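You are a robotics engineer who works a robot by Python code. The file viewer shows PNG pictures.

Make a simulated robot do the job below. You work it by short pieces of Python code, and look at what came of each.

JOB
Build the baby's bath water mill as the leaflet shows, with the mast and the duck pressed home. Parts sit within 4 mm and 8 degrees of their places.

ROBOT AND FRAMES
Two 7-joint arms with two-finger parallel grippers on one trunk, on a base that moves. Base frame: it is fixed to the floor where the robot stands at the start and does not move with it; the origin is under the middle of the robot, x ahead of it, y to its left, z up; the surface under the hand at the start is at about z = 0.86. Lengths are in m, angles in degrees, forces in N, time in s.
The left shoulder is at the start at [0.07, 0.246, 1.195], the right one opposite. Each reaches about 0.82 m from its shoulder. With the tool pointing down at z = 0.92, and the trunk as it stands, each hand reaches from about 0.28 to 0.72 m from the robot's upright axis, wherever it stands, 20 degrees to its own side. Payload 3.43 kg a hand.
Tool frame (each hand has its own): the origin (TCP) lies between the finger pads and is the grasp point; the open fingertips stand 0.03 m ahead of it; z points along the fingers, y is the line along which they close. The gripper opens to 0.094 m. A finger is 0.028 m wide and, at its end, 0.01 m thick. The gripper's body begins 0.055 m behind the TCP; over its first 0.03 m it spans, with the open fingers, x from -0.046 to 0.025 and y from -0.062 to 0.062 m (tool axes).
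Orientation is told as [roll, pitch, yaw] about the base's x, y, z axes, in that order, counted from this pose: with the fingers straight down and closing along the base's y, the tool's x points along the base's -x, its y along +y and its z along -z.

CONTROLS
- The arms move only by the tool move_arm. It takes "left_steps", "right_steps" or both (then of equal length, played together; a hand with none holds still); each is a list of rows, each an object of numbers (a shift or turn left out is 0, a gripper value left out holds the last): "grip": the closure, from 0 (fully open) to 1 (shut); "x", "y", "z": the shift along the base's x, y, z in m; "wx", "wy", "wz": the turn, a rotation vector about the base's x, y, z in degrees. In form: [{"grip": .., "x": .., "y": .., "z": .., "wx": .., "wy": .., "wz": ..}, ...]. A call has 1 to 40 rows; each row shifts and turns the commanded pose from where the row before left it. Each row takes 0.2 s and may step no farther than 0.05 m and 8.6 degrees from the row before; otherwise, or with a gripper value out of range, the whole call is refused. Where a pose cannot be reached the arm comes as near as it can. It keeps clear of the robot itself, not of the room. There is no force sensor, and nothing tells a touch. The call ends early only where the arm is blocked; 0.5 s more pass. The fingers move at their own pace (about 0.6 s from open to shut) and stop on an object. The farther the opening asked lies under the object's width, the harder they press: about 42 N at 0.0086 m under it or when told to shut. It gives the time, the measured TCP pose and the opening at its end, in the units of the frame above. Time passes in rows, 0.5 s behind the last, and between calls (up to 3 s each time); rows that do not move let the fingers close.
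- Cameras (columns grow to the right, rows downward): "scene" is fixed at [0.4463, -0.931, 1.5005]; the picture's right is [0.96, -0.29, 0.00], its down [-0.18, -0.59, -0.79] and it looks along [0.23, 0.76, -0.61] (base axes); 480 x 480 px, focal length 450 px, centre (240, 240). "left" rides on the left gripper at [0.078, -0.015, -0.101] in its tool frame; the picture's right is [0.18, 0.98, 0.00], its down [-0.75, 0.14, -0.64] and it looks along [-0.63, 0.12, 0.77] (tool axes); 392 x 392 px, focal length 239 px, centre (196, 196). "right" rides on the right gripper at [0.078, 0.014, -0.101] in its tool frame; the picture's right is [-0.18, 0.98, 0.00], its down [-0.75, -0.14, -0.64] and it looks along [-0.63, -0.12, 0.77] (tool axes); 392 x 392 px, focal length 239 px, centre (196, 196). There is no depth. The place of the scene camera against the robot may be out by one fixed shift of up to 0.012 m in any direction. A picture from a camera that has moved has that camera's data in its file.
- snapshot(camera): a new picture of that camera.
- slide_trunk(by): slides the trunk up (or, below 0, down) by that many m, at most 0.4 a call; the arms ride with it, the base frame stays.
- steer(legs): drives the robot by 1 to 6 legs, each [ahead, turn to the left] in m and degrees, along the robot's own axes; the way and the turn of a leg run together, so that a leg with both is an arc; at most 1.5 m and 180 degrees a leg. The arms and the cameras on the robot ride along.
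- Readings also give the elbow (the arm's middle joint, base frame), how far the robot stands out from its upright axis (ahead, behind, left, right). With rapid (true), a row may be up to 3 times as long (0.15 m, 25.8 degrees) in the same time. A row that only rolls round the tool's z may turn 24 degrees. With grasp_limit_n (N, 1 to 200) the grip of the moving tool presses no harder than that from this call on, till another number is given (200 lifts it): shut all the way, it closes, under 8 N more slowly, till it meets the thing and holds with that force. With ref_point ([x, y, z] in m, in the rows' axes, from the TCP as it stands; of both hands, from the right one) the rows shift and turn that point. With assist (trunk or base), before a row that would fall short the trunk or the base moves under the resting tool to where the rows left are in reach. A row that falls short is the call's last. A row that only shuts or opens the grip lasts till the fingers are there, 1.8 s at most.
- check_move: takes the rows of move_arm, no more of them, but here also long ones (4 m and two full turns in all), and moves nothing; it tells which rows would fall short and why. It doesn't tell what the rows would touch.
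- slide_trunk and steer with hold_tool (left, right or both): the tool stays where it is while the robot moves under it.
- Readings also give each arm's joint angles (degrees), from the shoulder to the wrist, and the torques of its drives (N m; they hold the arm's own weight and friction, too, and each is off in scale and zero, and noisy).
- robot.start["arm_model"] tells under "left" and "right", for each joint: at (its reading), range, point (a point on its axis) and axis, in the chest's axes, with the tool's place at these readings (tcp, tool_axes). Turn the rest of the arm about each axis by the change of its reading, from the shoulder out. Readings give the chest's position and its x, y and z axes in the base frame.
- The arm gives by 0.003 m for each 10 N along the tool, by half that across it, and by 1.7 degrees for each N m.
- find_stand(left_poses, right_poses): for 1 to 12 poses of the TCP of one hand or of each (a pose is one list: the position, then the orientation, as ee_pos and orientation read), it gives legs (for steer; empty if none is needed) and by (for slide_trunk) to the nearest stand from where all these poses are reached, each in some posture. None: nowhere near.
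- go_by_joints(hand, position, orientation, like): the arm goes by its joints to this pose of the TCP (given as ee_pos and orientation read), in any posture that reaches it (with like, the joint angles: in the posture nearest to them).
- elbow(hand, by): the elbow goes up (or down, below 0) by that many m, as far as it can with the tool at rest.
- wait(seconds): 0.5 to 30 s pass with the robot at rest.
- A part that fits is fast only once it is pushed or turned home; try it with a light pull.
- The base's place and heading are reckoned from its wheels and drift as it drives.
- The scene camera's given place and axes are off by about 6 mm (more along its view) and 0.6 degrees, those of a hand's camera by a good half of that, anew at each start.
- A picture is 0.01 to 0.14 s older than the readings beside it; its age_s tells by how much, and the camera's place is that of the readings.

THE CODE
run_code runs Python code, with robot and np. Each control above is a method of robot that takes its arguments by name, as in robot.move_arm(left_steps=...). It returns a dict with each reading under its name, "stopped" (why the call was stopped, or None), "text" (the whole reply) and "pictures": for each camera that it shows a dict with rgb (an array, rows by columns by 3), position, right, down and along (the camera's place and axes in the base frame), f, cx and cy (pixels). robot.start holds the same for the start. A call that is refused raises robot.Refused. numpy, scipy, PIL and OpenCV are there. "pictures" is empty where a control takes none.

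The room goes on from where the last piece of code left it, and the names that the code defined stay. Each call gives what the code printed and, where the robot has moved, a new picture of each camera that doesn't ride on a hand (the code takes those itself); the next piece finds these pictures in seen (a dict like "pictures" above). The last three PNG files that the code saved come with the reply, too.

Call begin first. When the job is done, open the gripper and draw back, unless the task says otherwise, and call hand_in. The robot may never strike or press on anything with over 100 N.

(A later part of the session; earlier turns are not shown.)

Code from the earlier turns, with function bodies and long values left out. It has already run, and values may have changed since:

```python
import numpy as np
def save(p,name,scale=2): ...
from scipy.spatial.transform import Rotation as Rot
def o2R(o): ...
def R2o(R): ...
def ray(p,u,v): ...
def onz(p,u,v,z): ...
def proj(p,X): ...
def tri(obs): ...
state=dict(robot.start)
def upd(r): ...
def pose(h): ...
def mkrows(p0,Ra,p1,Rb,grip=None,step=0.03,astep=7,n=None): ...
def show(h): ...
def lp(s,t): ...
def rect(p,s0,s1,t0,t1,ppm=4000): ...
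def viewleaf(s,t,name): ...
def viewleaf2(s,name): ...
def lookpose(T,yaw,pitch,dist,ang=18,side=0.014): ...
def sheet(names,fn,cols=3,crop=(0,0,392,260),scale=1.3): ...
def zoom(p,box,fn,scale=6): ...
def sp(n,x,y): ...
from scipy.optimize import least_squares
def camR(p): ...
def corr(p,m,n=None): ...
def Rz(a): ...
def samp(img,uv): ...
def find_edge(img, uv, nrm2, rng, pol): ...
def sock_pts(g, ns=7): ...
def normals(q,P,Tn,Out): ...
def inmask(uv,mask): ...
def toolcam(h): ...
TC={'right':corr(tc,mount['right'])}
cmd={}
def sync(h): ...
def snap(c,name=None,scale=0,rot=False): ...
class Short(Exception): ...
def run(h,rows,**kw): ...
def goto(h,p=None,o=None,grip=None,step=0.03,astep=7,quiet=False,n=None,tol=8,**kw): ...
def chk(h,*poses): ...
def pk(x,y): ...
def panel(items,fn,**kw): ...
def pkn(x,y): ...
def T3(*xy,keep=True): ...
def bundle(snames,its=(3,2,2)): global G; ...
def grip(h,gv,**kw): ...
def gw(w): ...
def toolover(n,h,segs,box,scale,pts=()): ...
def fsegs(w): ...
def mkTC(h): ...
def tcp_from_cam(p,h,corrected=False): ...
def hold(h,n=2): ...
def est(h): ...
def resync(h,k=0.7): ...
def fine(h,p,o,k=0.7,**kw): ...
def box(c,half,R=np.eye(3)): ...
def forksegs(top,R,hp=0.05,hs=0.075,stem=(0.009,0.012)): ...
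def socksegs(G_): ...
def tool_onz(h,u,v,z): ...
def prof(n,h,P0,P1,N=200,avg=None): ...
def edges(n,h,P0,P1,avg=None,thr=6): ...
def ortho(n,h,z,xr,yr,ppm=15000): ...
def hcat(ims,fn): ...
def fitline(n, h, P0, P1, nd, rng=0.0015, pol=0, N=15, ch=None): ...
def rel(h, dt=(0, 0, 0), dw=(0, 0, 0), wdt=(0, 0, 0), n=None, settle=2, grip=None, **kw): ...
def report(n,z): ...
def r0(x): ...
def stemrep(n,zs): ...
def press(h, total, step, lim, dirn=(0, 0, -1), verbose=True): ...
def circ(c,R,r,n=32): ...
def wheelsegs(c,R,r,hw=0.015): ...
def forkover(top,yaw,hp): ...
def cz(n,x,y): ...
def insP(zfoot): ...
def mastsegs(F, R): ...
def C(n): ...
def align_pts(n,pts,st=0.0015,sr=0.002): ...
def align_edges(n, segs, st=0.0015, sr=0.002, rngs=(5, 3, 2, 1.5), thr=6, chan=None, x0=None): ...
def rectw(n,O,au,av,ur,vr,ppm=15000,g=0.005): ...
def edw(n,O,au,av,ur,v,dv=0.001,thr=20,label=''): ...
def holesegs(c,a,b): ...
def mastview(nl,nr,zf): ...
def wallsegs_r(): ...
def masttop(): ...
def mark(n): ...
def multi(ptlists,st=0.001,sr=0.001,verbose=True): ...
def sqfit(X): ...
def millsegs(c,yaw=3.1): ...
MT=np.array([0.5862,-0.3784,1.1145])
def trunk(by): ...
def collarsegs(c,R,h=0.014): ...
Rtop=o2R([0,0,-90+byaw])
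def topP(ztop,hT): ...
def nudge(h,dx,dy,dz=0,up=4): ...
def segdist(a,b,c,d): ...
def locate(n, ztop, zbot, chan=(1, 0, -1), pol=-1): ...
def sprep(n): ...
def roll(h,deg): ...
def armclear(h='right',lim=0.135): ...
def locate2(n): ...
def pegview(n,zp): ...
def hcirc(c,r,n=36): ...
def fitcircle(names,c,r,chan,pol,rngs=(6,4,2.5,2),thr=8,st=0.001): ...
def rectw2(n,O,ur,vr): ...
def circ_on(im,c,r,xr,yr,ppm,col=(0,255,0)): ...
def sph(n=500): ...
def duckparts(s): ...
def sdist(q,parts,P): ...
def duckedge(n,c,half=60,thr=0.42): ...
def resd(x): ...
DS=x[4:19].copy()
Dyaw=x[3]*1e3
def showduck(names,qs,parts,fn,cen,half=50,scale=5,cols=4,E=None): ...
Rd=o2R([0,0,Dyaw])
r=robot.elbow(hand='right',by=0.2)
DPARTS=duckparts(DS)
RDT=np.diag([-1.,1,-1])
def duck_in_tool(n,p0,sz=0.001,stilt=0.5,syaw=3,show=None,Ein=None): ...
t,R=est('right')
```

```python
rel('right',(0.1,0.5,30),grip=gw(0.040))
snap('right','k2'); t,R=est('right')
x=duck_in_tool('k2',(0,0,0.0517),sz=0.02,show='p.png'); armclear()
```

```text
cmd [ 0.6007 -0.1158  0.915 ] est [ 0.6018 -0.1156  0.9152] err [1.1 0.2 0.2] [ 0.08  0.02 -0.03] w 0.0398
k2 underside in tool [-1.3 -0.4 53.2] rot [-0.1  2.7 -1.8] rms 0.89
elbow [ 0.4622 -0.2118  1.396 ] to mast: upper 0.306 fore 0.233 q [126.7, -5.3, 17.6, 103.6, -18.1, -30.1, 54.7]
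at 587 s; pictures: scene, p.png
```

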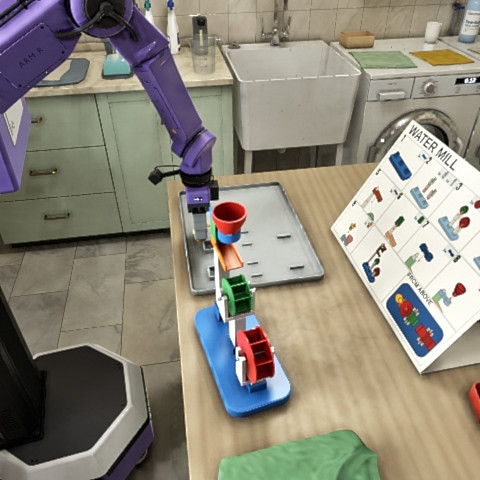

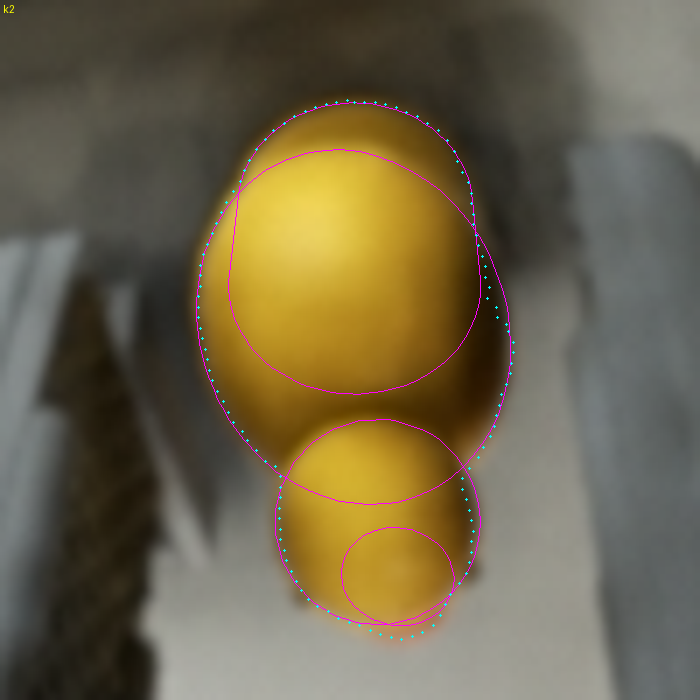

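```python
rel('right',(0.0,0,8.5))
print(state['right_joint torques'])
snap('right','k3'); x=duck_in_tool('k3',(0,0,0.043),sz=0.002)
grip('right',1.0,grasp_limit_n=12); hold('right')
snap('right','k4'); 
x=duck_in_tool('k4',(0,0,0.043),sz=0.002,show='p.png')
grip('right',1.0,grasp_limit_n=40); hold('right')
snap('right','k5',2); x=duck_in_tool('k5',(0,0,0.043),sz=0.002)
```

```text
cmd [ 0.6007 -0.1158  0.9065] est [ 0.6011 -0.1171  0.907 ] err [ 0.4 -1.3  0.5] [-0.04  0.12  0.  ] w 0.0398
[14.95, 2.65, 1.88, -3.57, -0.07, -0.09, -0.02]
k3 underside in tool [ 0.   0.2 44.9] rot [-0.   2.7 -2.2] rms 0.88
width 0.0269
k4 underside in tool [ 1.4 -1.1 41.7] rot [-0.5  0.6  1.1] rms 4.72
width 0.0257
k5 underside in tool [ 0.  -2.7 39.8] rot [-6.  10.  10.3] rms 5.22
at 592 s; pictures: scene, p.png, k5.png
```

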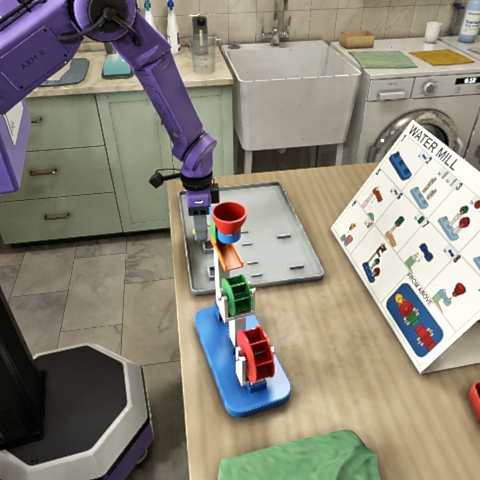

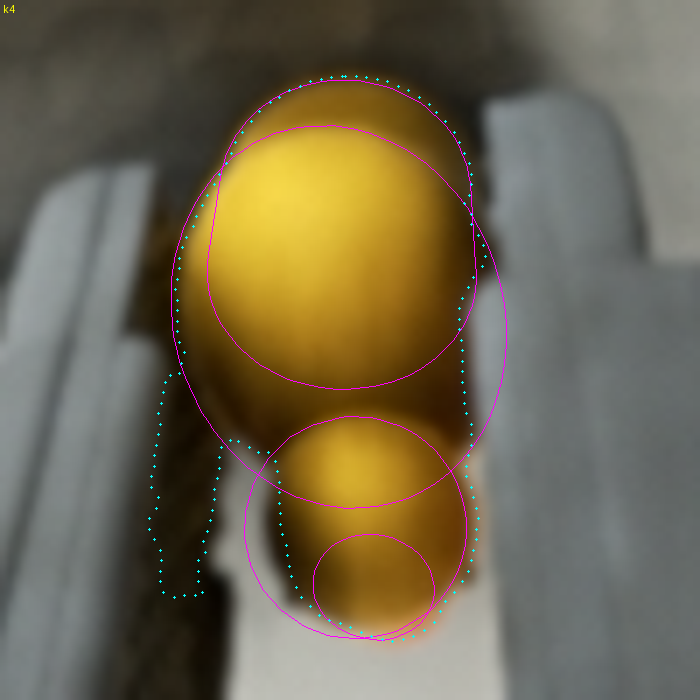

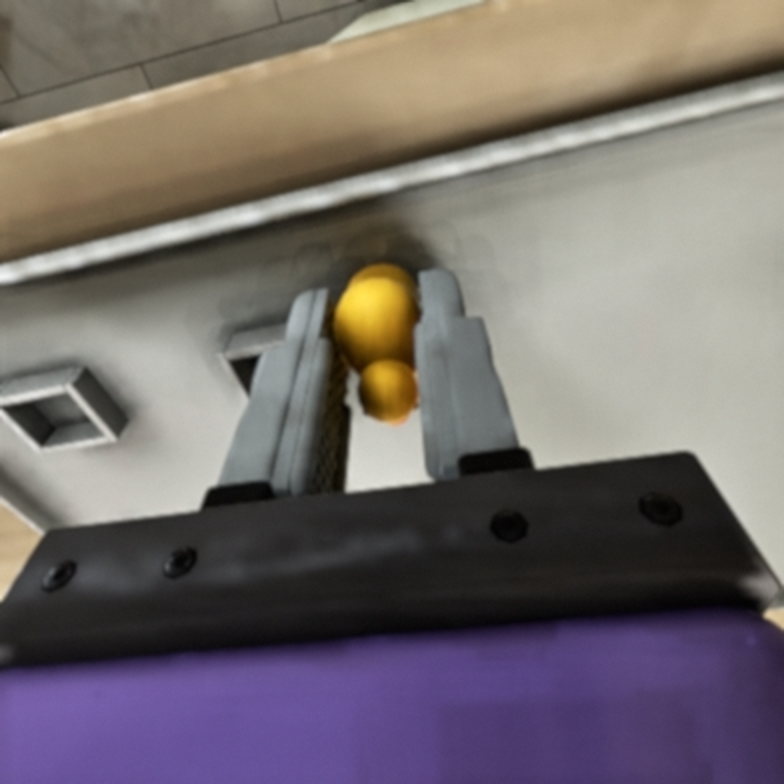

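```python
goto('right',cmd['right'][0]+[0,0,0.03],step=0.008); hold('right'); snap('right','k6')
goto('right',(0.62,-0.116,1.05),[0,0,-20],step=0.02); armclear()
goto('right',(0.64,-0.15,1.17),[0,0,-50],step=0.025); armclear()
hold('right'); snap('right','k7')
hcat([zoom(n,(150,115,230,225),None,6) for n in ('k3','k5','k6','k7')],'o.png')
```

```text
right cmd [ 0.6007 -0.1158  0.9365] [ 0.   0.  -8.9] err [1.6 0.3 1.6] [ 0.   0.1 -0. ] w 0.0257 q [130.1, -4.2, 18.5, 105.1, -16.5, -32.8, 54.6]
right cmd [ 0.62  -0.116  1.05 ] [  0.   0. -20.] err [ 0.5  0.4 -0.5] [0.1 0.2 0.3] w 0.0257 q [144.2, 0.7, 21.5, 104.7, -5.6, -50.4, 64.2]
elbow [ 0.4068 -0.2382  1.4627] to mast: upper 0.356 fore 0.264 q [144.2, 0.7, 21.5, 104.7, -5.6, -50.4, 64.2]
right cmd [ 0.64 -0.15  1.17] [  0.   0. -50.] err [0.8 0.2 1.6] [ 0.1 -0.3  0. ] w 0.0257 q [157.4, 1.2, 16.1, 98.5, 11.3, -70.6, 88.1]
elbow [ 0.3494 -0.2429  1.4993] to mast: upper 0.388 fore 0.301 q [157.4, 1.2, 16.1, 98.5, 11.3, -70.6, 88.1]
at 598 s; pictures: scene, o.png
```

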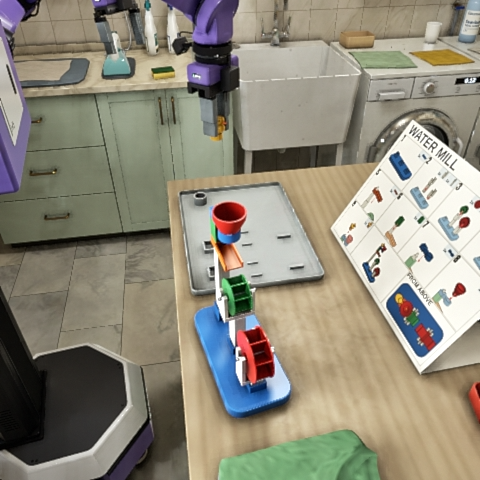

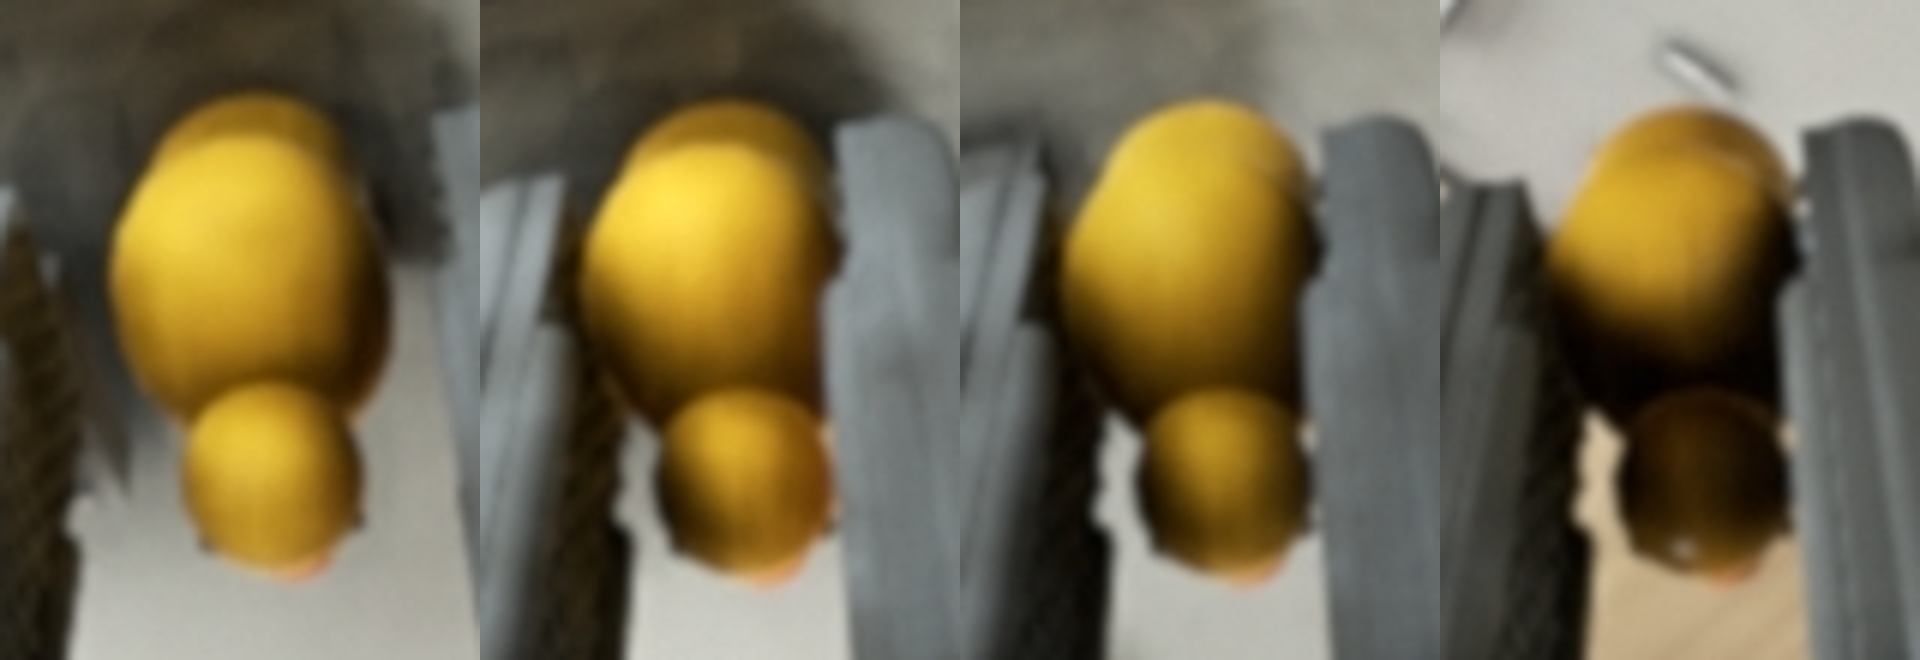

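```python
goto('right',(0.63,-0.27,1.23),Rtop,step=0.025); armclear()
goto('right',(MT[0],MT[1],1.23),Rtop,step=0.02); armclear()
fine('right',np.array((MT[0],MT[1],1.215)),Rtop,step=0.01)
snap('right','m0',2); t,R=est('right')
xr=(-0.035,0.03);yr=(-0.025,0.025)
a=circ_on(ortho('m0','right',0.0427,xr,yr,12000),(0,-0.0004),0.0117,xr,yr,12000)
b=circ_on(ortho('m0','right',t[2]-1.127,xr,yr,12000),(0,-0.0004),0.005,xr,yr,12000)
c=ortho('m0','right',t[2]-1.114,xr,yr,12000)
hcat([a,b,c],'o.png')
snap('scene','S'); zoom('S',(180,140,280,270),'z.png',7)
```

```text
right cmd [ 0.63 -0.27  1.23] [  0.    0.  -86.7] err [ 0.1 -0.2 -0.4] [ 0.2 -0.1 -0. ] w 0.0257 q [166.4, 3.0, -1.7, 98.5, 20.3, -80.1, 108.1]
elbow [ 0.3102 -0.2614  1.5192] to mast: upper 0.398 fore 0.275 q [166.4, 3.0, -1.7, 98.5, 20.3, -80.1, 108.1]
right cmd [ 0.5862 -0.3784  1.23  ] [  0.    0.  -86.7] err [-0.1 -2.9  1. ] [-0.1 -0.  -0. ] w 0.0257 q [169.5, -0.2, -21.9, 103.4, 26.8, -79.2, 85.9]
elbow [ 0.2907 -0.2552  1.5261] to mast: upper 0.402 fore 0.251 q [169.5, -0.2, -21.9, 103.4, 26.8, -79.2, 85.9]
resync [ 0.4 -3.1  0.1] [ 0.01  0.02 -0.03]
at [ 0.5858 -0.3803  1.2152] err [-0.4 -1.9  0.2] [ 0.03  0.01 -0.01] q [168.6, -0.2, -21.6, 105.0, 26.2, -76.1, 84.8]
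at 605 s; pictures: scene, m0.png, o.png, z.png
```

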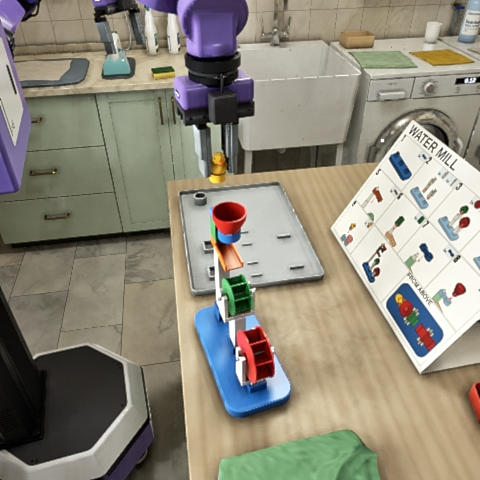

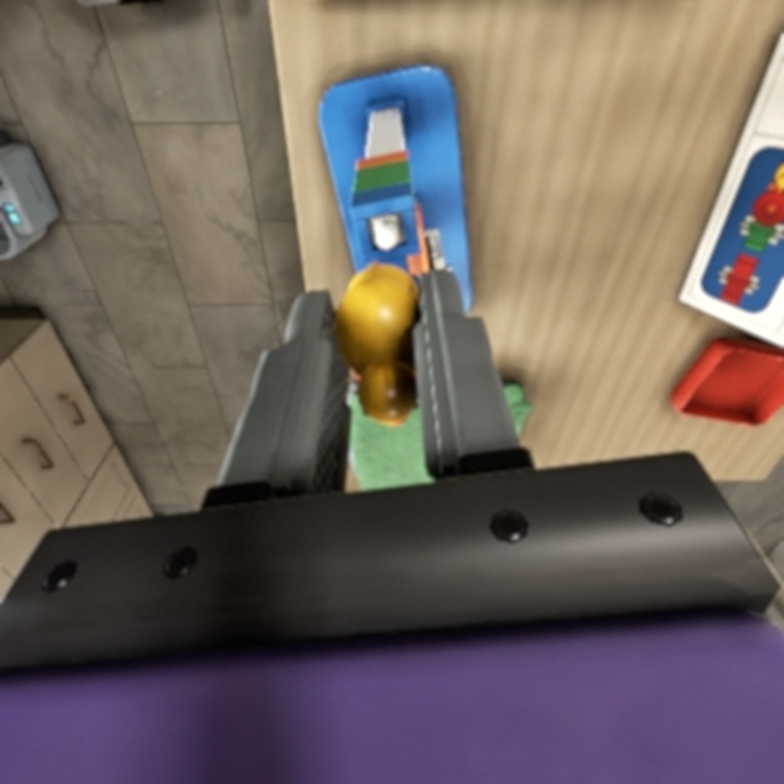

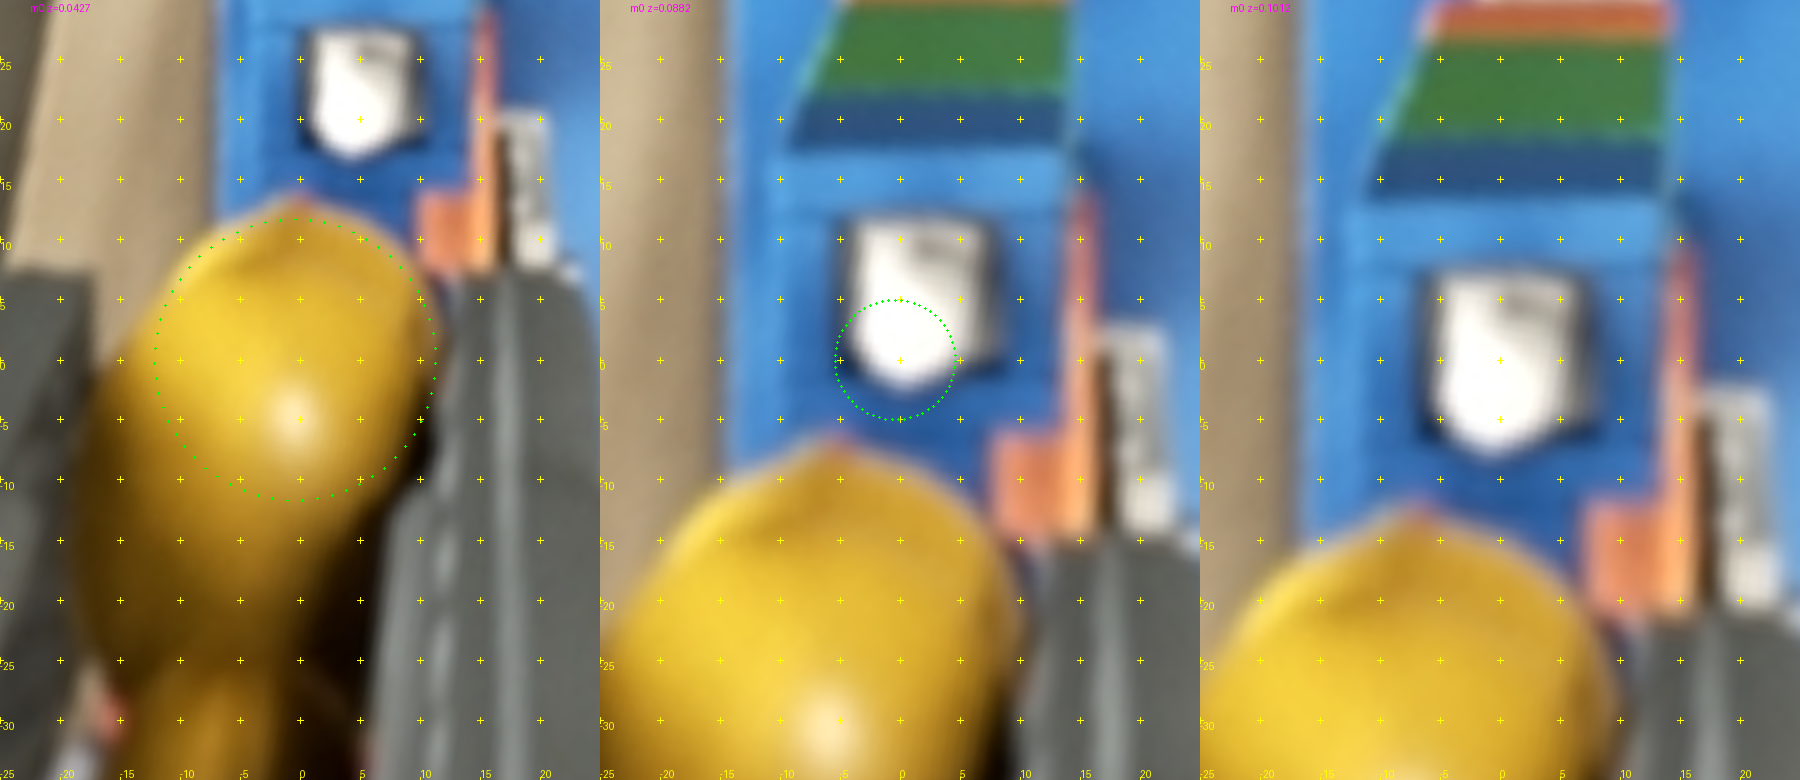

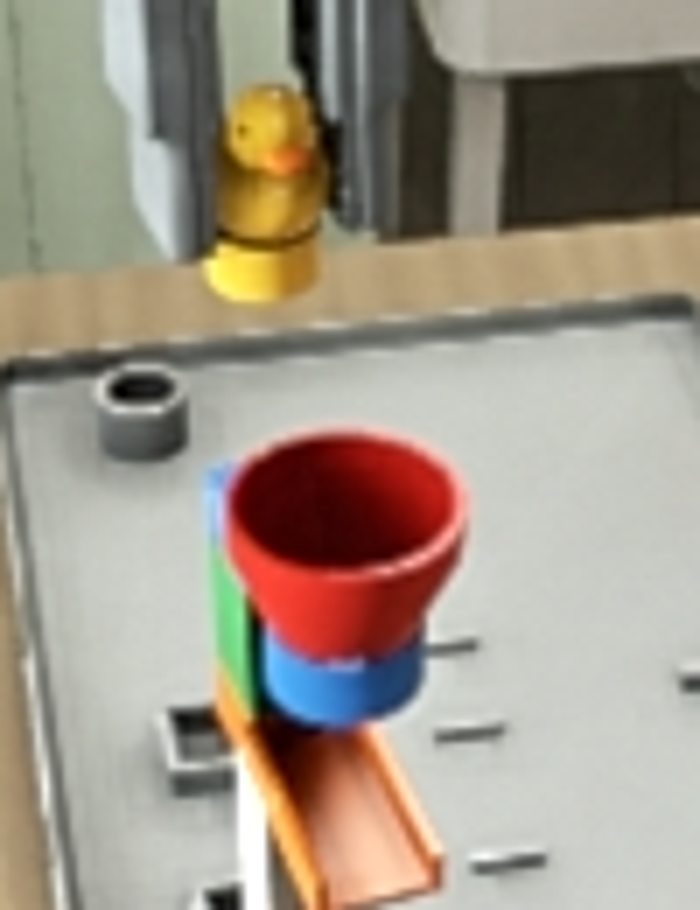

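```python
def dview(name):
    snap('right',name); t,R=est('right')
    xr=(-0.02,0.025);yr=(-0.022,0.022)
    a=circ_on(ortho(name,'right',0.0427,xr,yr,15000),(0.0002,-0.0002),0.012,xr,yr,15000)
    c=ortho(name,'right',t[2]-1.114,xr,yr,15000)
    hcat([a,c],'o.png'); snap('scene','S'); zoom('S',(180,160,280,270),'z.png',7); print(t,R2o(R).round(1)); return t
rel('right',(0,0.6,24))
dview('m1')
rel('right',(0,0,16))
hcat([ortho('m1','right',1.191-1.114,(-0.02,0.025),(-0.022,0.022),15000)],'o1.png')
dview('m2')
```

```text
cmd [ 0.5868 -0.3784  1.191 ] est [ 0.5861 -0.3791  1.1914] err [-0.7 -0.7  0.4] [-0.04  0.1  -0.02] w 0.0257
[ 0.5861 -0.3791  1.1914] [ -0.1  -0.  -86.7]
cmd [ 0.5868 -0.3784  1.175 ] est [ 0.5863 -0.3788  1.1751] err [-0.5 -0.5  0.1] [-0.07 -0.   -0.06] w 0.0257
[ 0.5863 -0.3788  1.1751] [ -0.   -0.1 -86.8]
at 608 s; pictures: scene, o1.png, o.png, z.png
```

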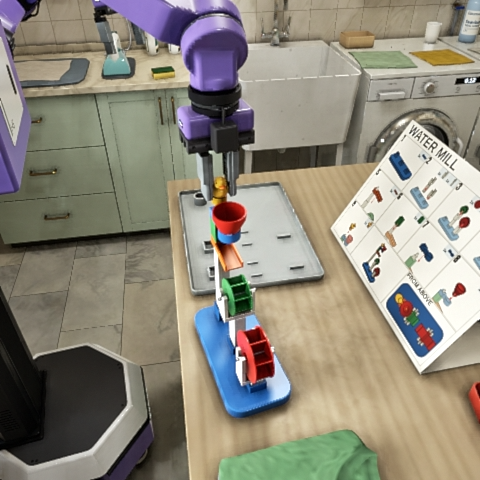

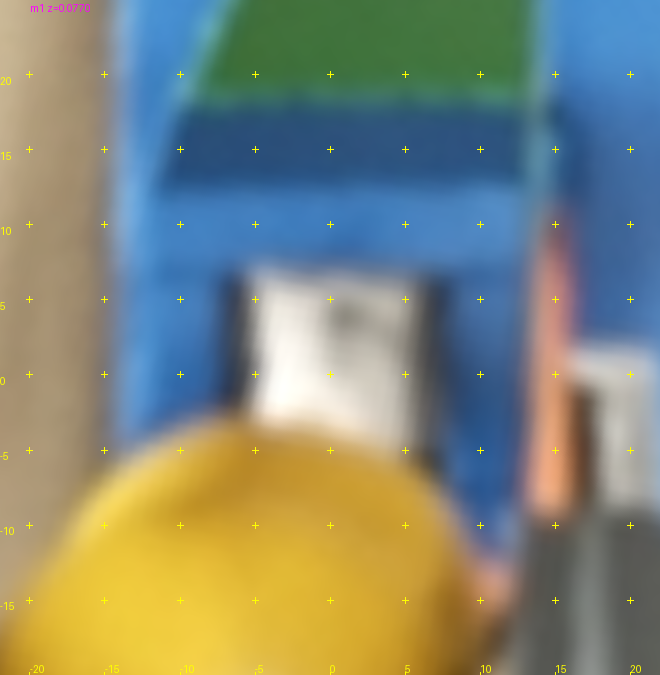

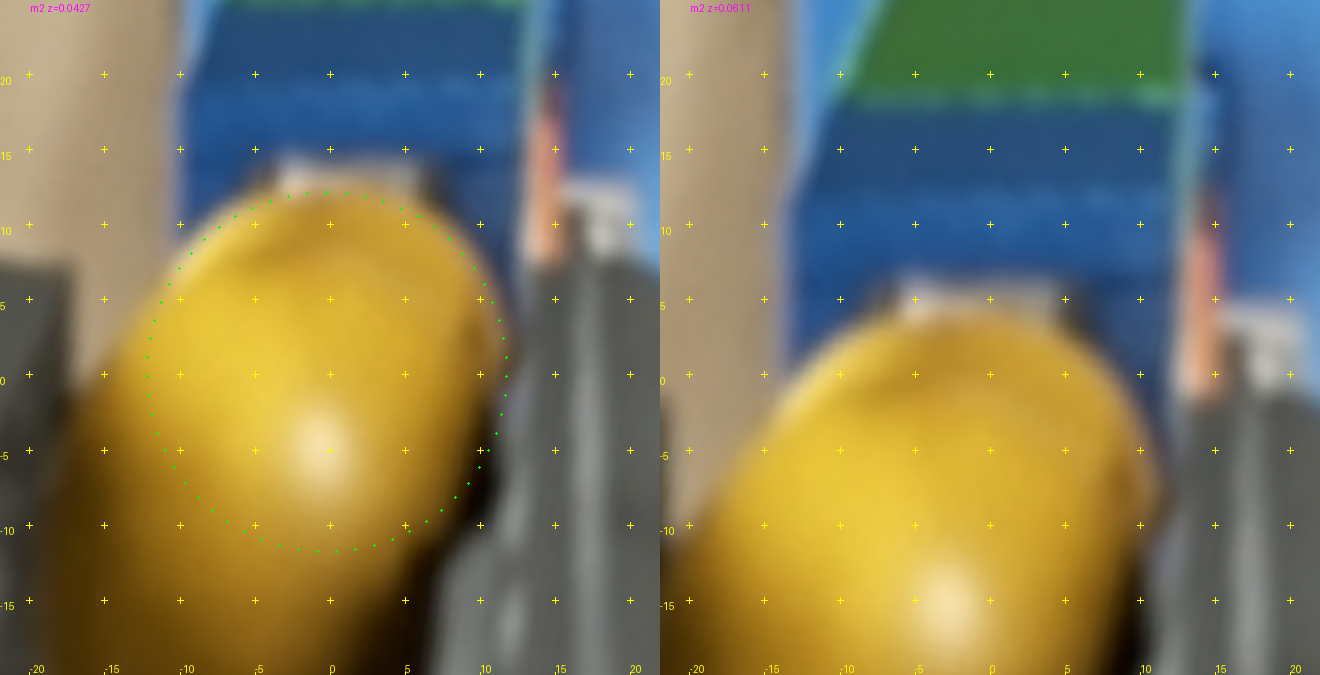

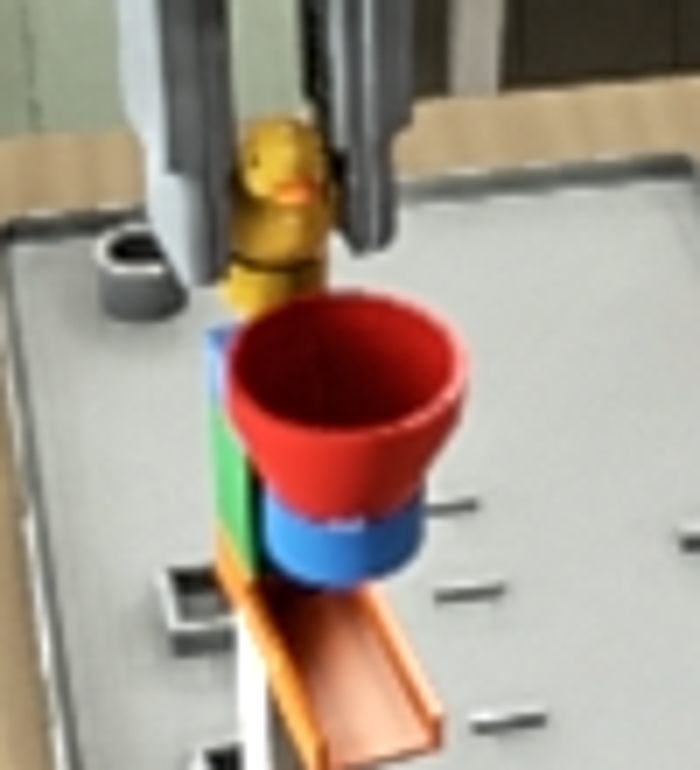

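```python
rel('right',(-0.7,-0.1,3))
print(state['right_joint torques'])
press('right',12,2,3.0)
dview('m3')
```

```text
cmd [ 0.5867 -0.3791  1.172 ] est [ 0.5866 -0.3799  1.1723] err [-0.2 -0.8  0.3] [-0.09  0.03 -0.02] w 0.0257
[10.71, -2.48, -0.69, -7.11, -0.06, -0.14, -0.04]
done 2.0 est [ 0.5864 -0.3795  1.1694] lag -0.6 [ 0.   0.1 -0.1] [10.19, -2.04, -0.6, -6.95, -0.08, -0.06, -0.07] 0.0257
done 4.0 est [ 0.5874 -0.3789  1.1688] lag 0.8 [-0.  0.  0.] [10.29, -2.1, -0.61, -6.94, -0.08, -0.08, -0.05] 0.0257
done 6.0 est [ 0.5868 -0.3795  1.1669] lag 0.9 [-0. -0. -0.] [9.65, -2.39, -0.54, -6.59, -0.13, -0.03, -0.06] 0.0257
done 8.0 est [ 0.5869 -0.3792  1.1638] lag -0.2 [-0.1  0.   0. ] [10.43, -2.66, -0.64, -7.17, -0.05, -0.18, -0.01] 0.0257
done 10.0 est [ 0.5879 -0.3786  1.1621] lag 0.1 [ 0. -0.  0.] [9.84, -2.05, -1.33, -6.78, -0.39, -0.05, -0.08] 0.0257
done 12.0 est [ 0.5878 -0.3794  1.1604] lag 0.4 [ 0.1 -0.   0. ] [9.81, -2.0, -1.45, -6.65, -0.45, -0.15, -0.06] 0.0257
[ 0.5878 -0.3794  1.1604] [  0.    0.1 -86.7]
at 613 s; pictures: scene, o.png, z.png
```

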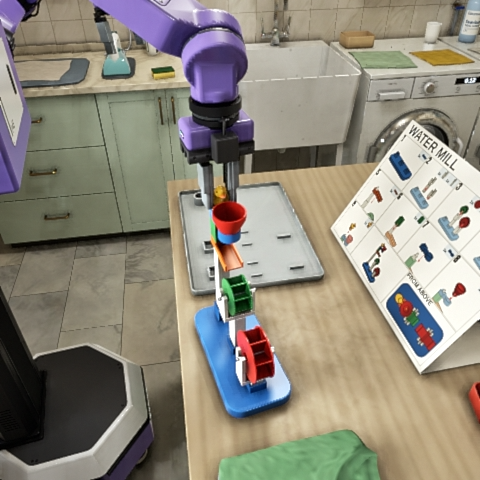

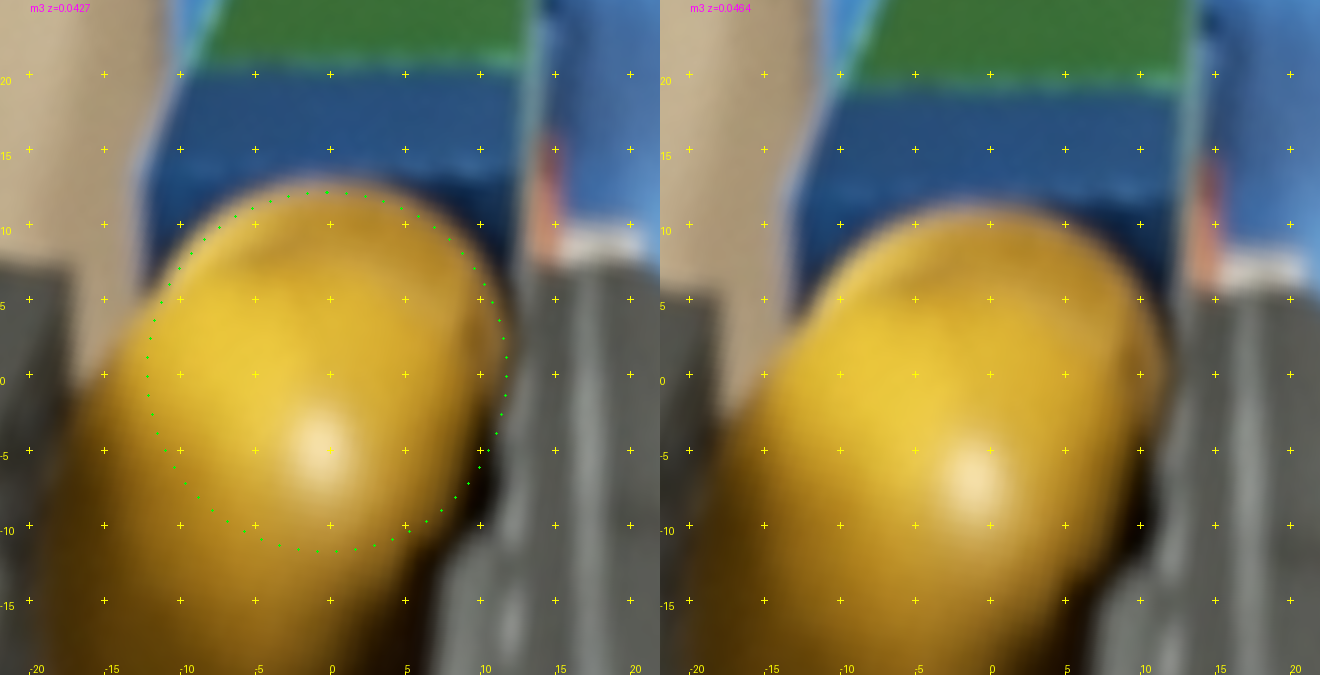

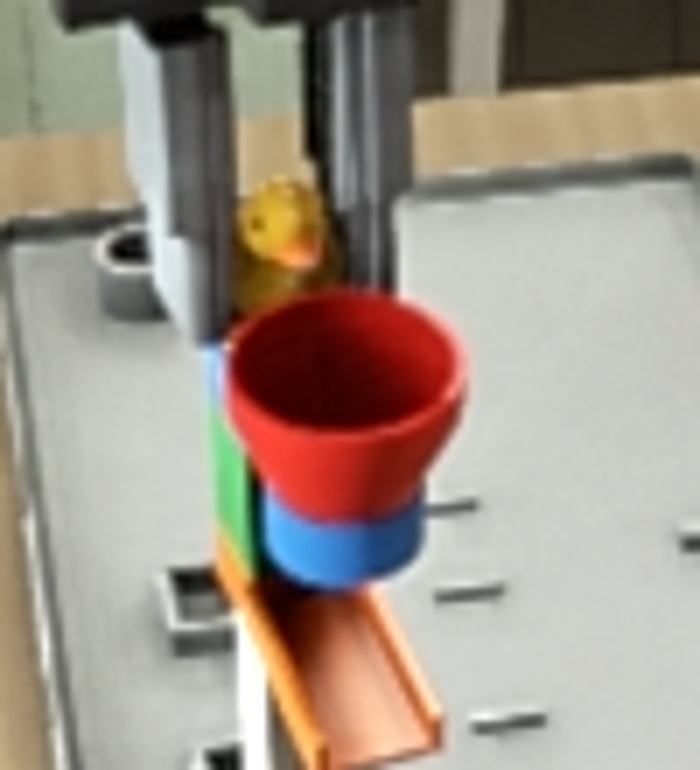

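```python
press('right',9,1.5,6.0)
dview('m4')
```

```text
done 1.5 est [ 0.5864 -0.3788  1.1594] lag 0.9 [0.1 0.  0. ] [9.76, -2.66, -1.41, -6.03, -0.42, -0.3, 0.02] 0.0257
done 3.0 est [ 0.5866 -0.378   1.1595] lag 2.5 [-0.  -0.2  0.1] [8.27, -1.5, -1.16, -5.74, -0.33, -0.42, 0.02] 0.0257
done 4.5 est [ 0.587  -0.3779  1.1594] lag 3.9 [-0.  -0.1  0.1] [7.71, -1.23, -1.2, -4.72, -0.36, -0.35, -0.05] 0.0257
done 6.0 est [ 0.5869 -0.3786  1.1594] lag 5.4 [-0.1 -0.  -0. ] [6.11, -0.64, -0.85, -3.9, -0.15, -0.13, 0.01] 0.0257
done 7.5 est [ 0.5866 -0.3785  1.1594] lag 6.9 [-0.1 -0.1 -0. ] [4.25, -0.51, -0.66, -1.92, -0.2, -0.15, -0.05] 0.0257
[ 0.5866 -0.3785  1.1594] [  0.1  -0.1 -86.7]
at 616 s; pictures: scene, o.png, z.png
```

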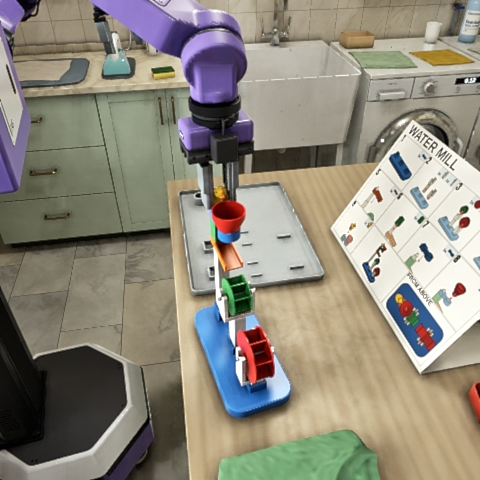

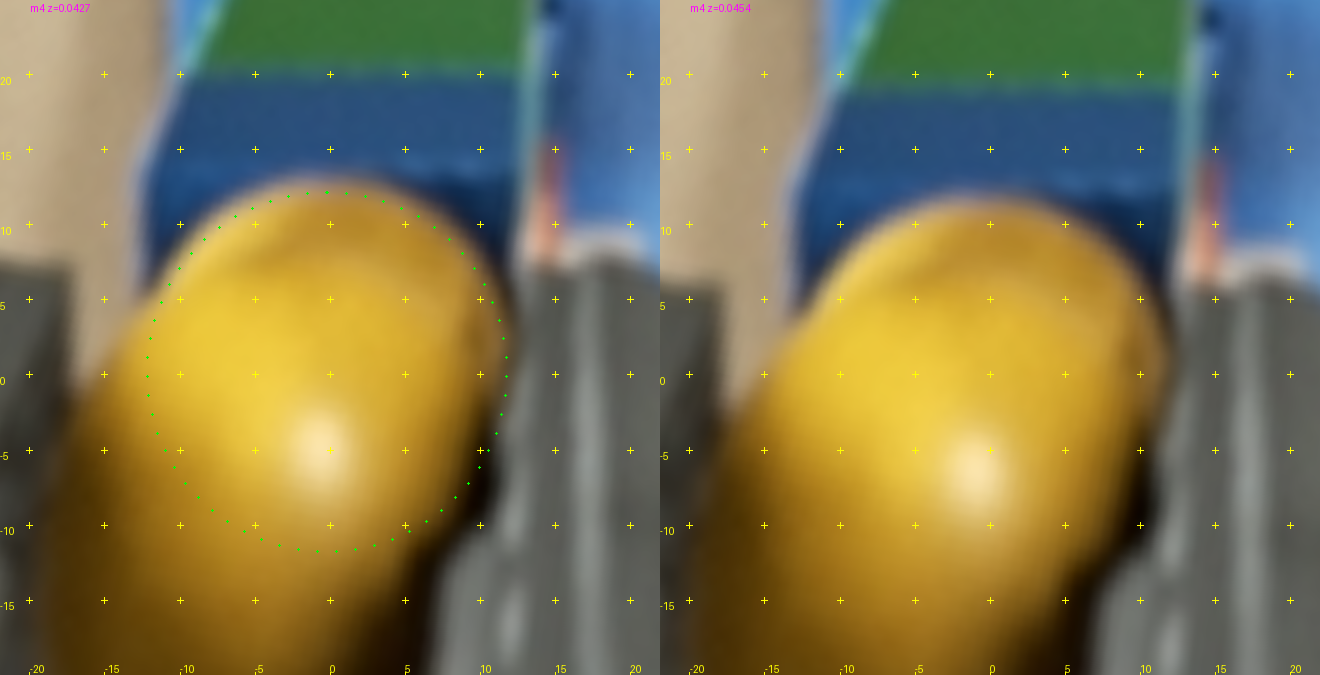

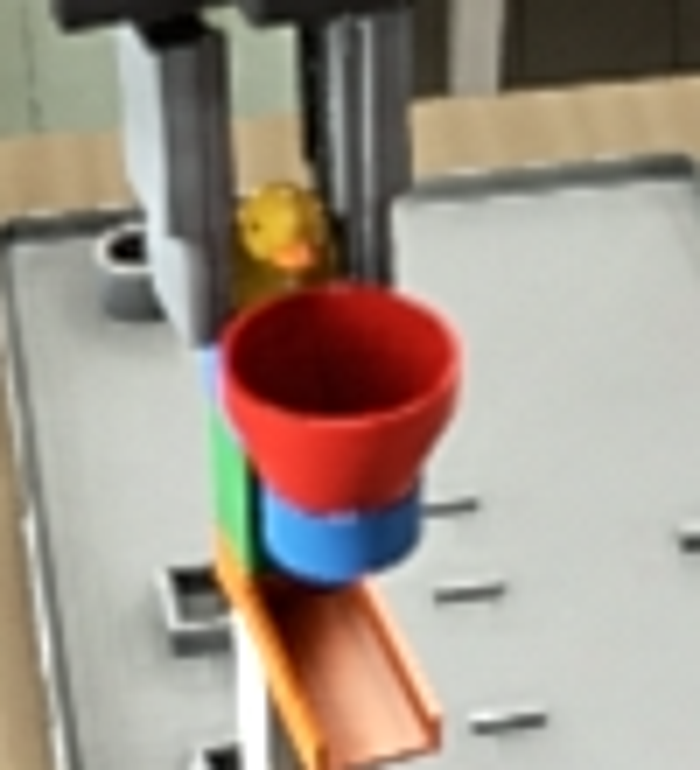

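```python
press('right',7.5,1.5,12.5)
dview('m5')
```

```text
done 1.5 est [ 0.5865 -0.3783  1.1594] lag 8.4 [-0.2 -0.1 -0. ] [3.43, -0.74, -0.41, -0.89, -0.24, -0.25, -0.04] 0.0257
done 3.0 est [ 0.5859 -0.3797  1.159 ] lag 9.5 [-0.2 -0.1  0. ] [2.52, -0.14, -0.23, 0.48, -0.22, -0.32, -0.05] 0.0257
done 4.5 est [ 0.5859 -0.3797  1.1589] lag 10.9 [-0.3 -0.2  0.1] [1.21, 0.65, 0.01, 0.21, -0.13, -0.12, -0.06] 0.0257
done 6.0 est [ 0.5866 -0.3784  1.1593] lag 12.8 [-0.3 -0.4 -0. ] [0.98, 0.62, 0.2, 1.9, -0.04, -0.38, -0.02] 0.0257
[ 0.5866 -0.3784  1.1593] [  0.4  -0.3 -86.7]
at 619 s; pictures: scene, o.png, z.png
```

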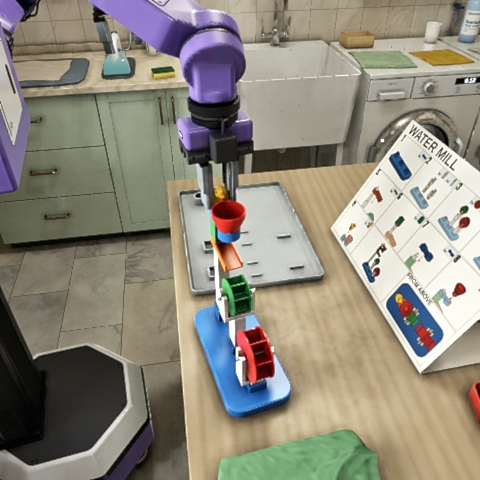

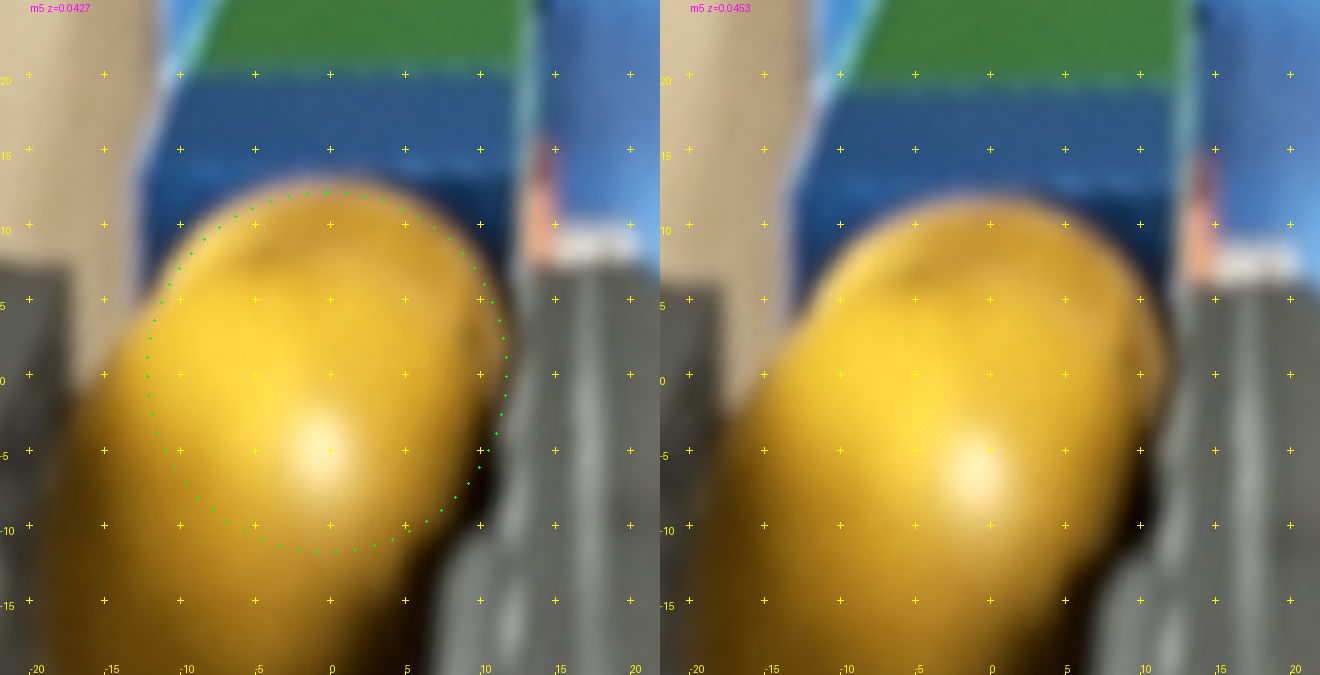

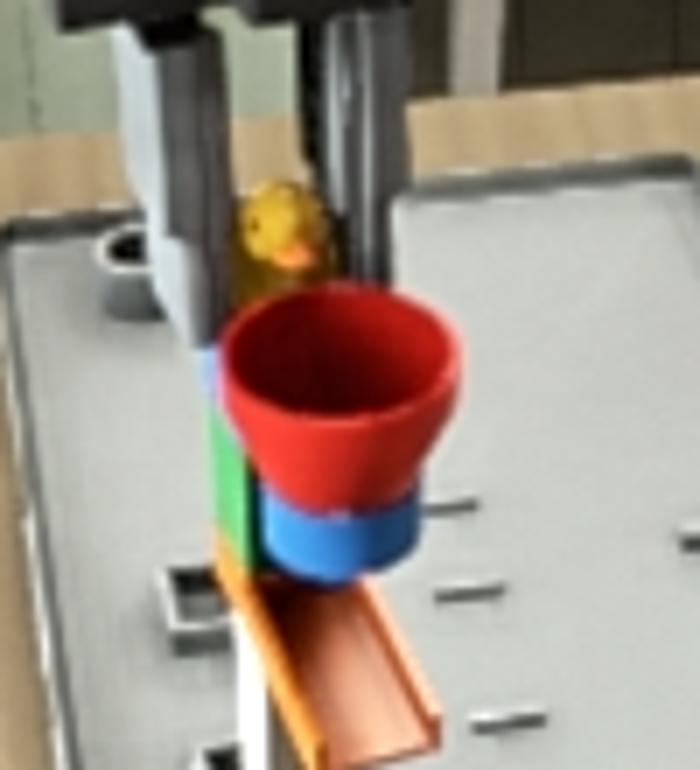

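```python
def up(mm,name):
    t=rel('right',wdt=(0,0,mm)); print(state['right_joint torques']); snap('right',name); snap('scene',name+'s')
up(6,'n0'); up(6,'n1'); up(1.5,'n2'); up(1.5,'n3')
hcat([zoom(n,(160,95,220,165),None,7) for n in ('m5','n1','n2','n3')],'o.png')
hcat([zoom(n+'s',(185,170,305,420),None,4) for n in ('n0','n1','n2','n3')],'z.png')
```

```text
cmd [ 0.5867 -0.3791  1.1525] est [ 0.5867 -0.3786  1.1593] err [-0.   0.4  6.8] [-0.2  -0.41 -0.02] w 0.0257
[4.47, -1.04, -0.36, -2.0, -0.24, -0.29, -0.05]
cmd [ 0.5867 -0.3791  1.1585] est [ 0.5865 -0.379   1.1596] err [-0.2  0.1  1.1] [-0.1  -0.21 -0.02] w 0.0257
[9.2, -1.73, -1.49, -6.42, -0.35, -0.35, -0.02]
cmd [ 0.5867 -0.3791  1.16  ] est [ 0.5863 -0.3793  1.1602] err [-0.4 -0.2  0.2] [ 0.01 -0.12 -0.01] w 0.0257
[10.87, -2.4, -1.42, -8.06, -0.3, -0.36, 0.02]
cmd [ 0.5867 -0.3791  1.1615] est [ 0.586  -0.3795  1.1606] err [-0.7 -0.4 -0.9] [ 0.05 -0.11  0.11] w 0.0257
[11.77, -3.17, -0.84, -8.4, -0.13, -0.25, 0.02]
at 622 s; pictures: scene, o.png, z.png
```

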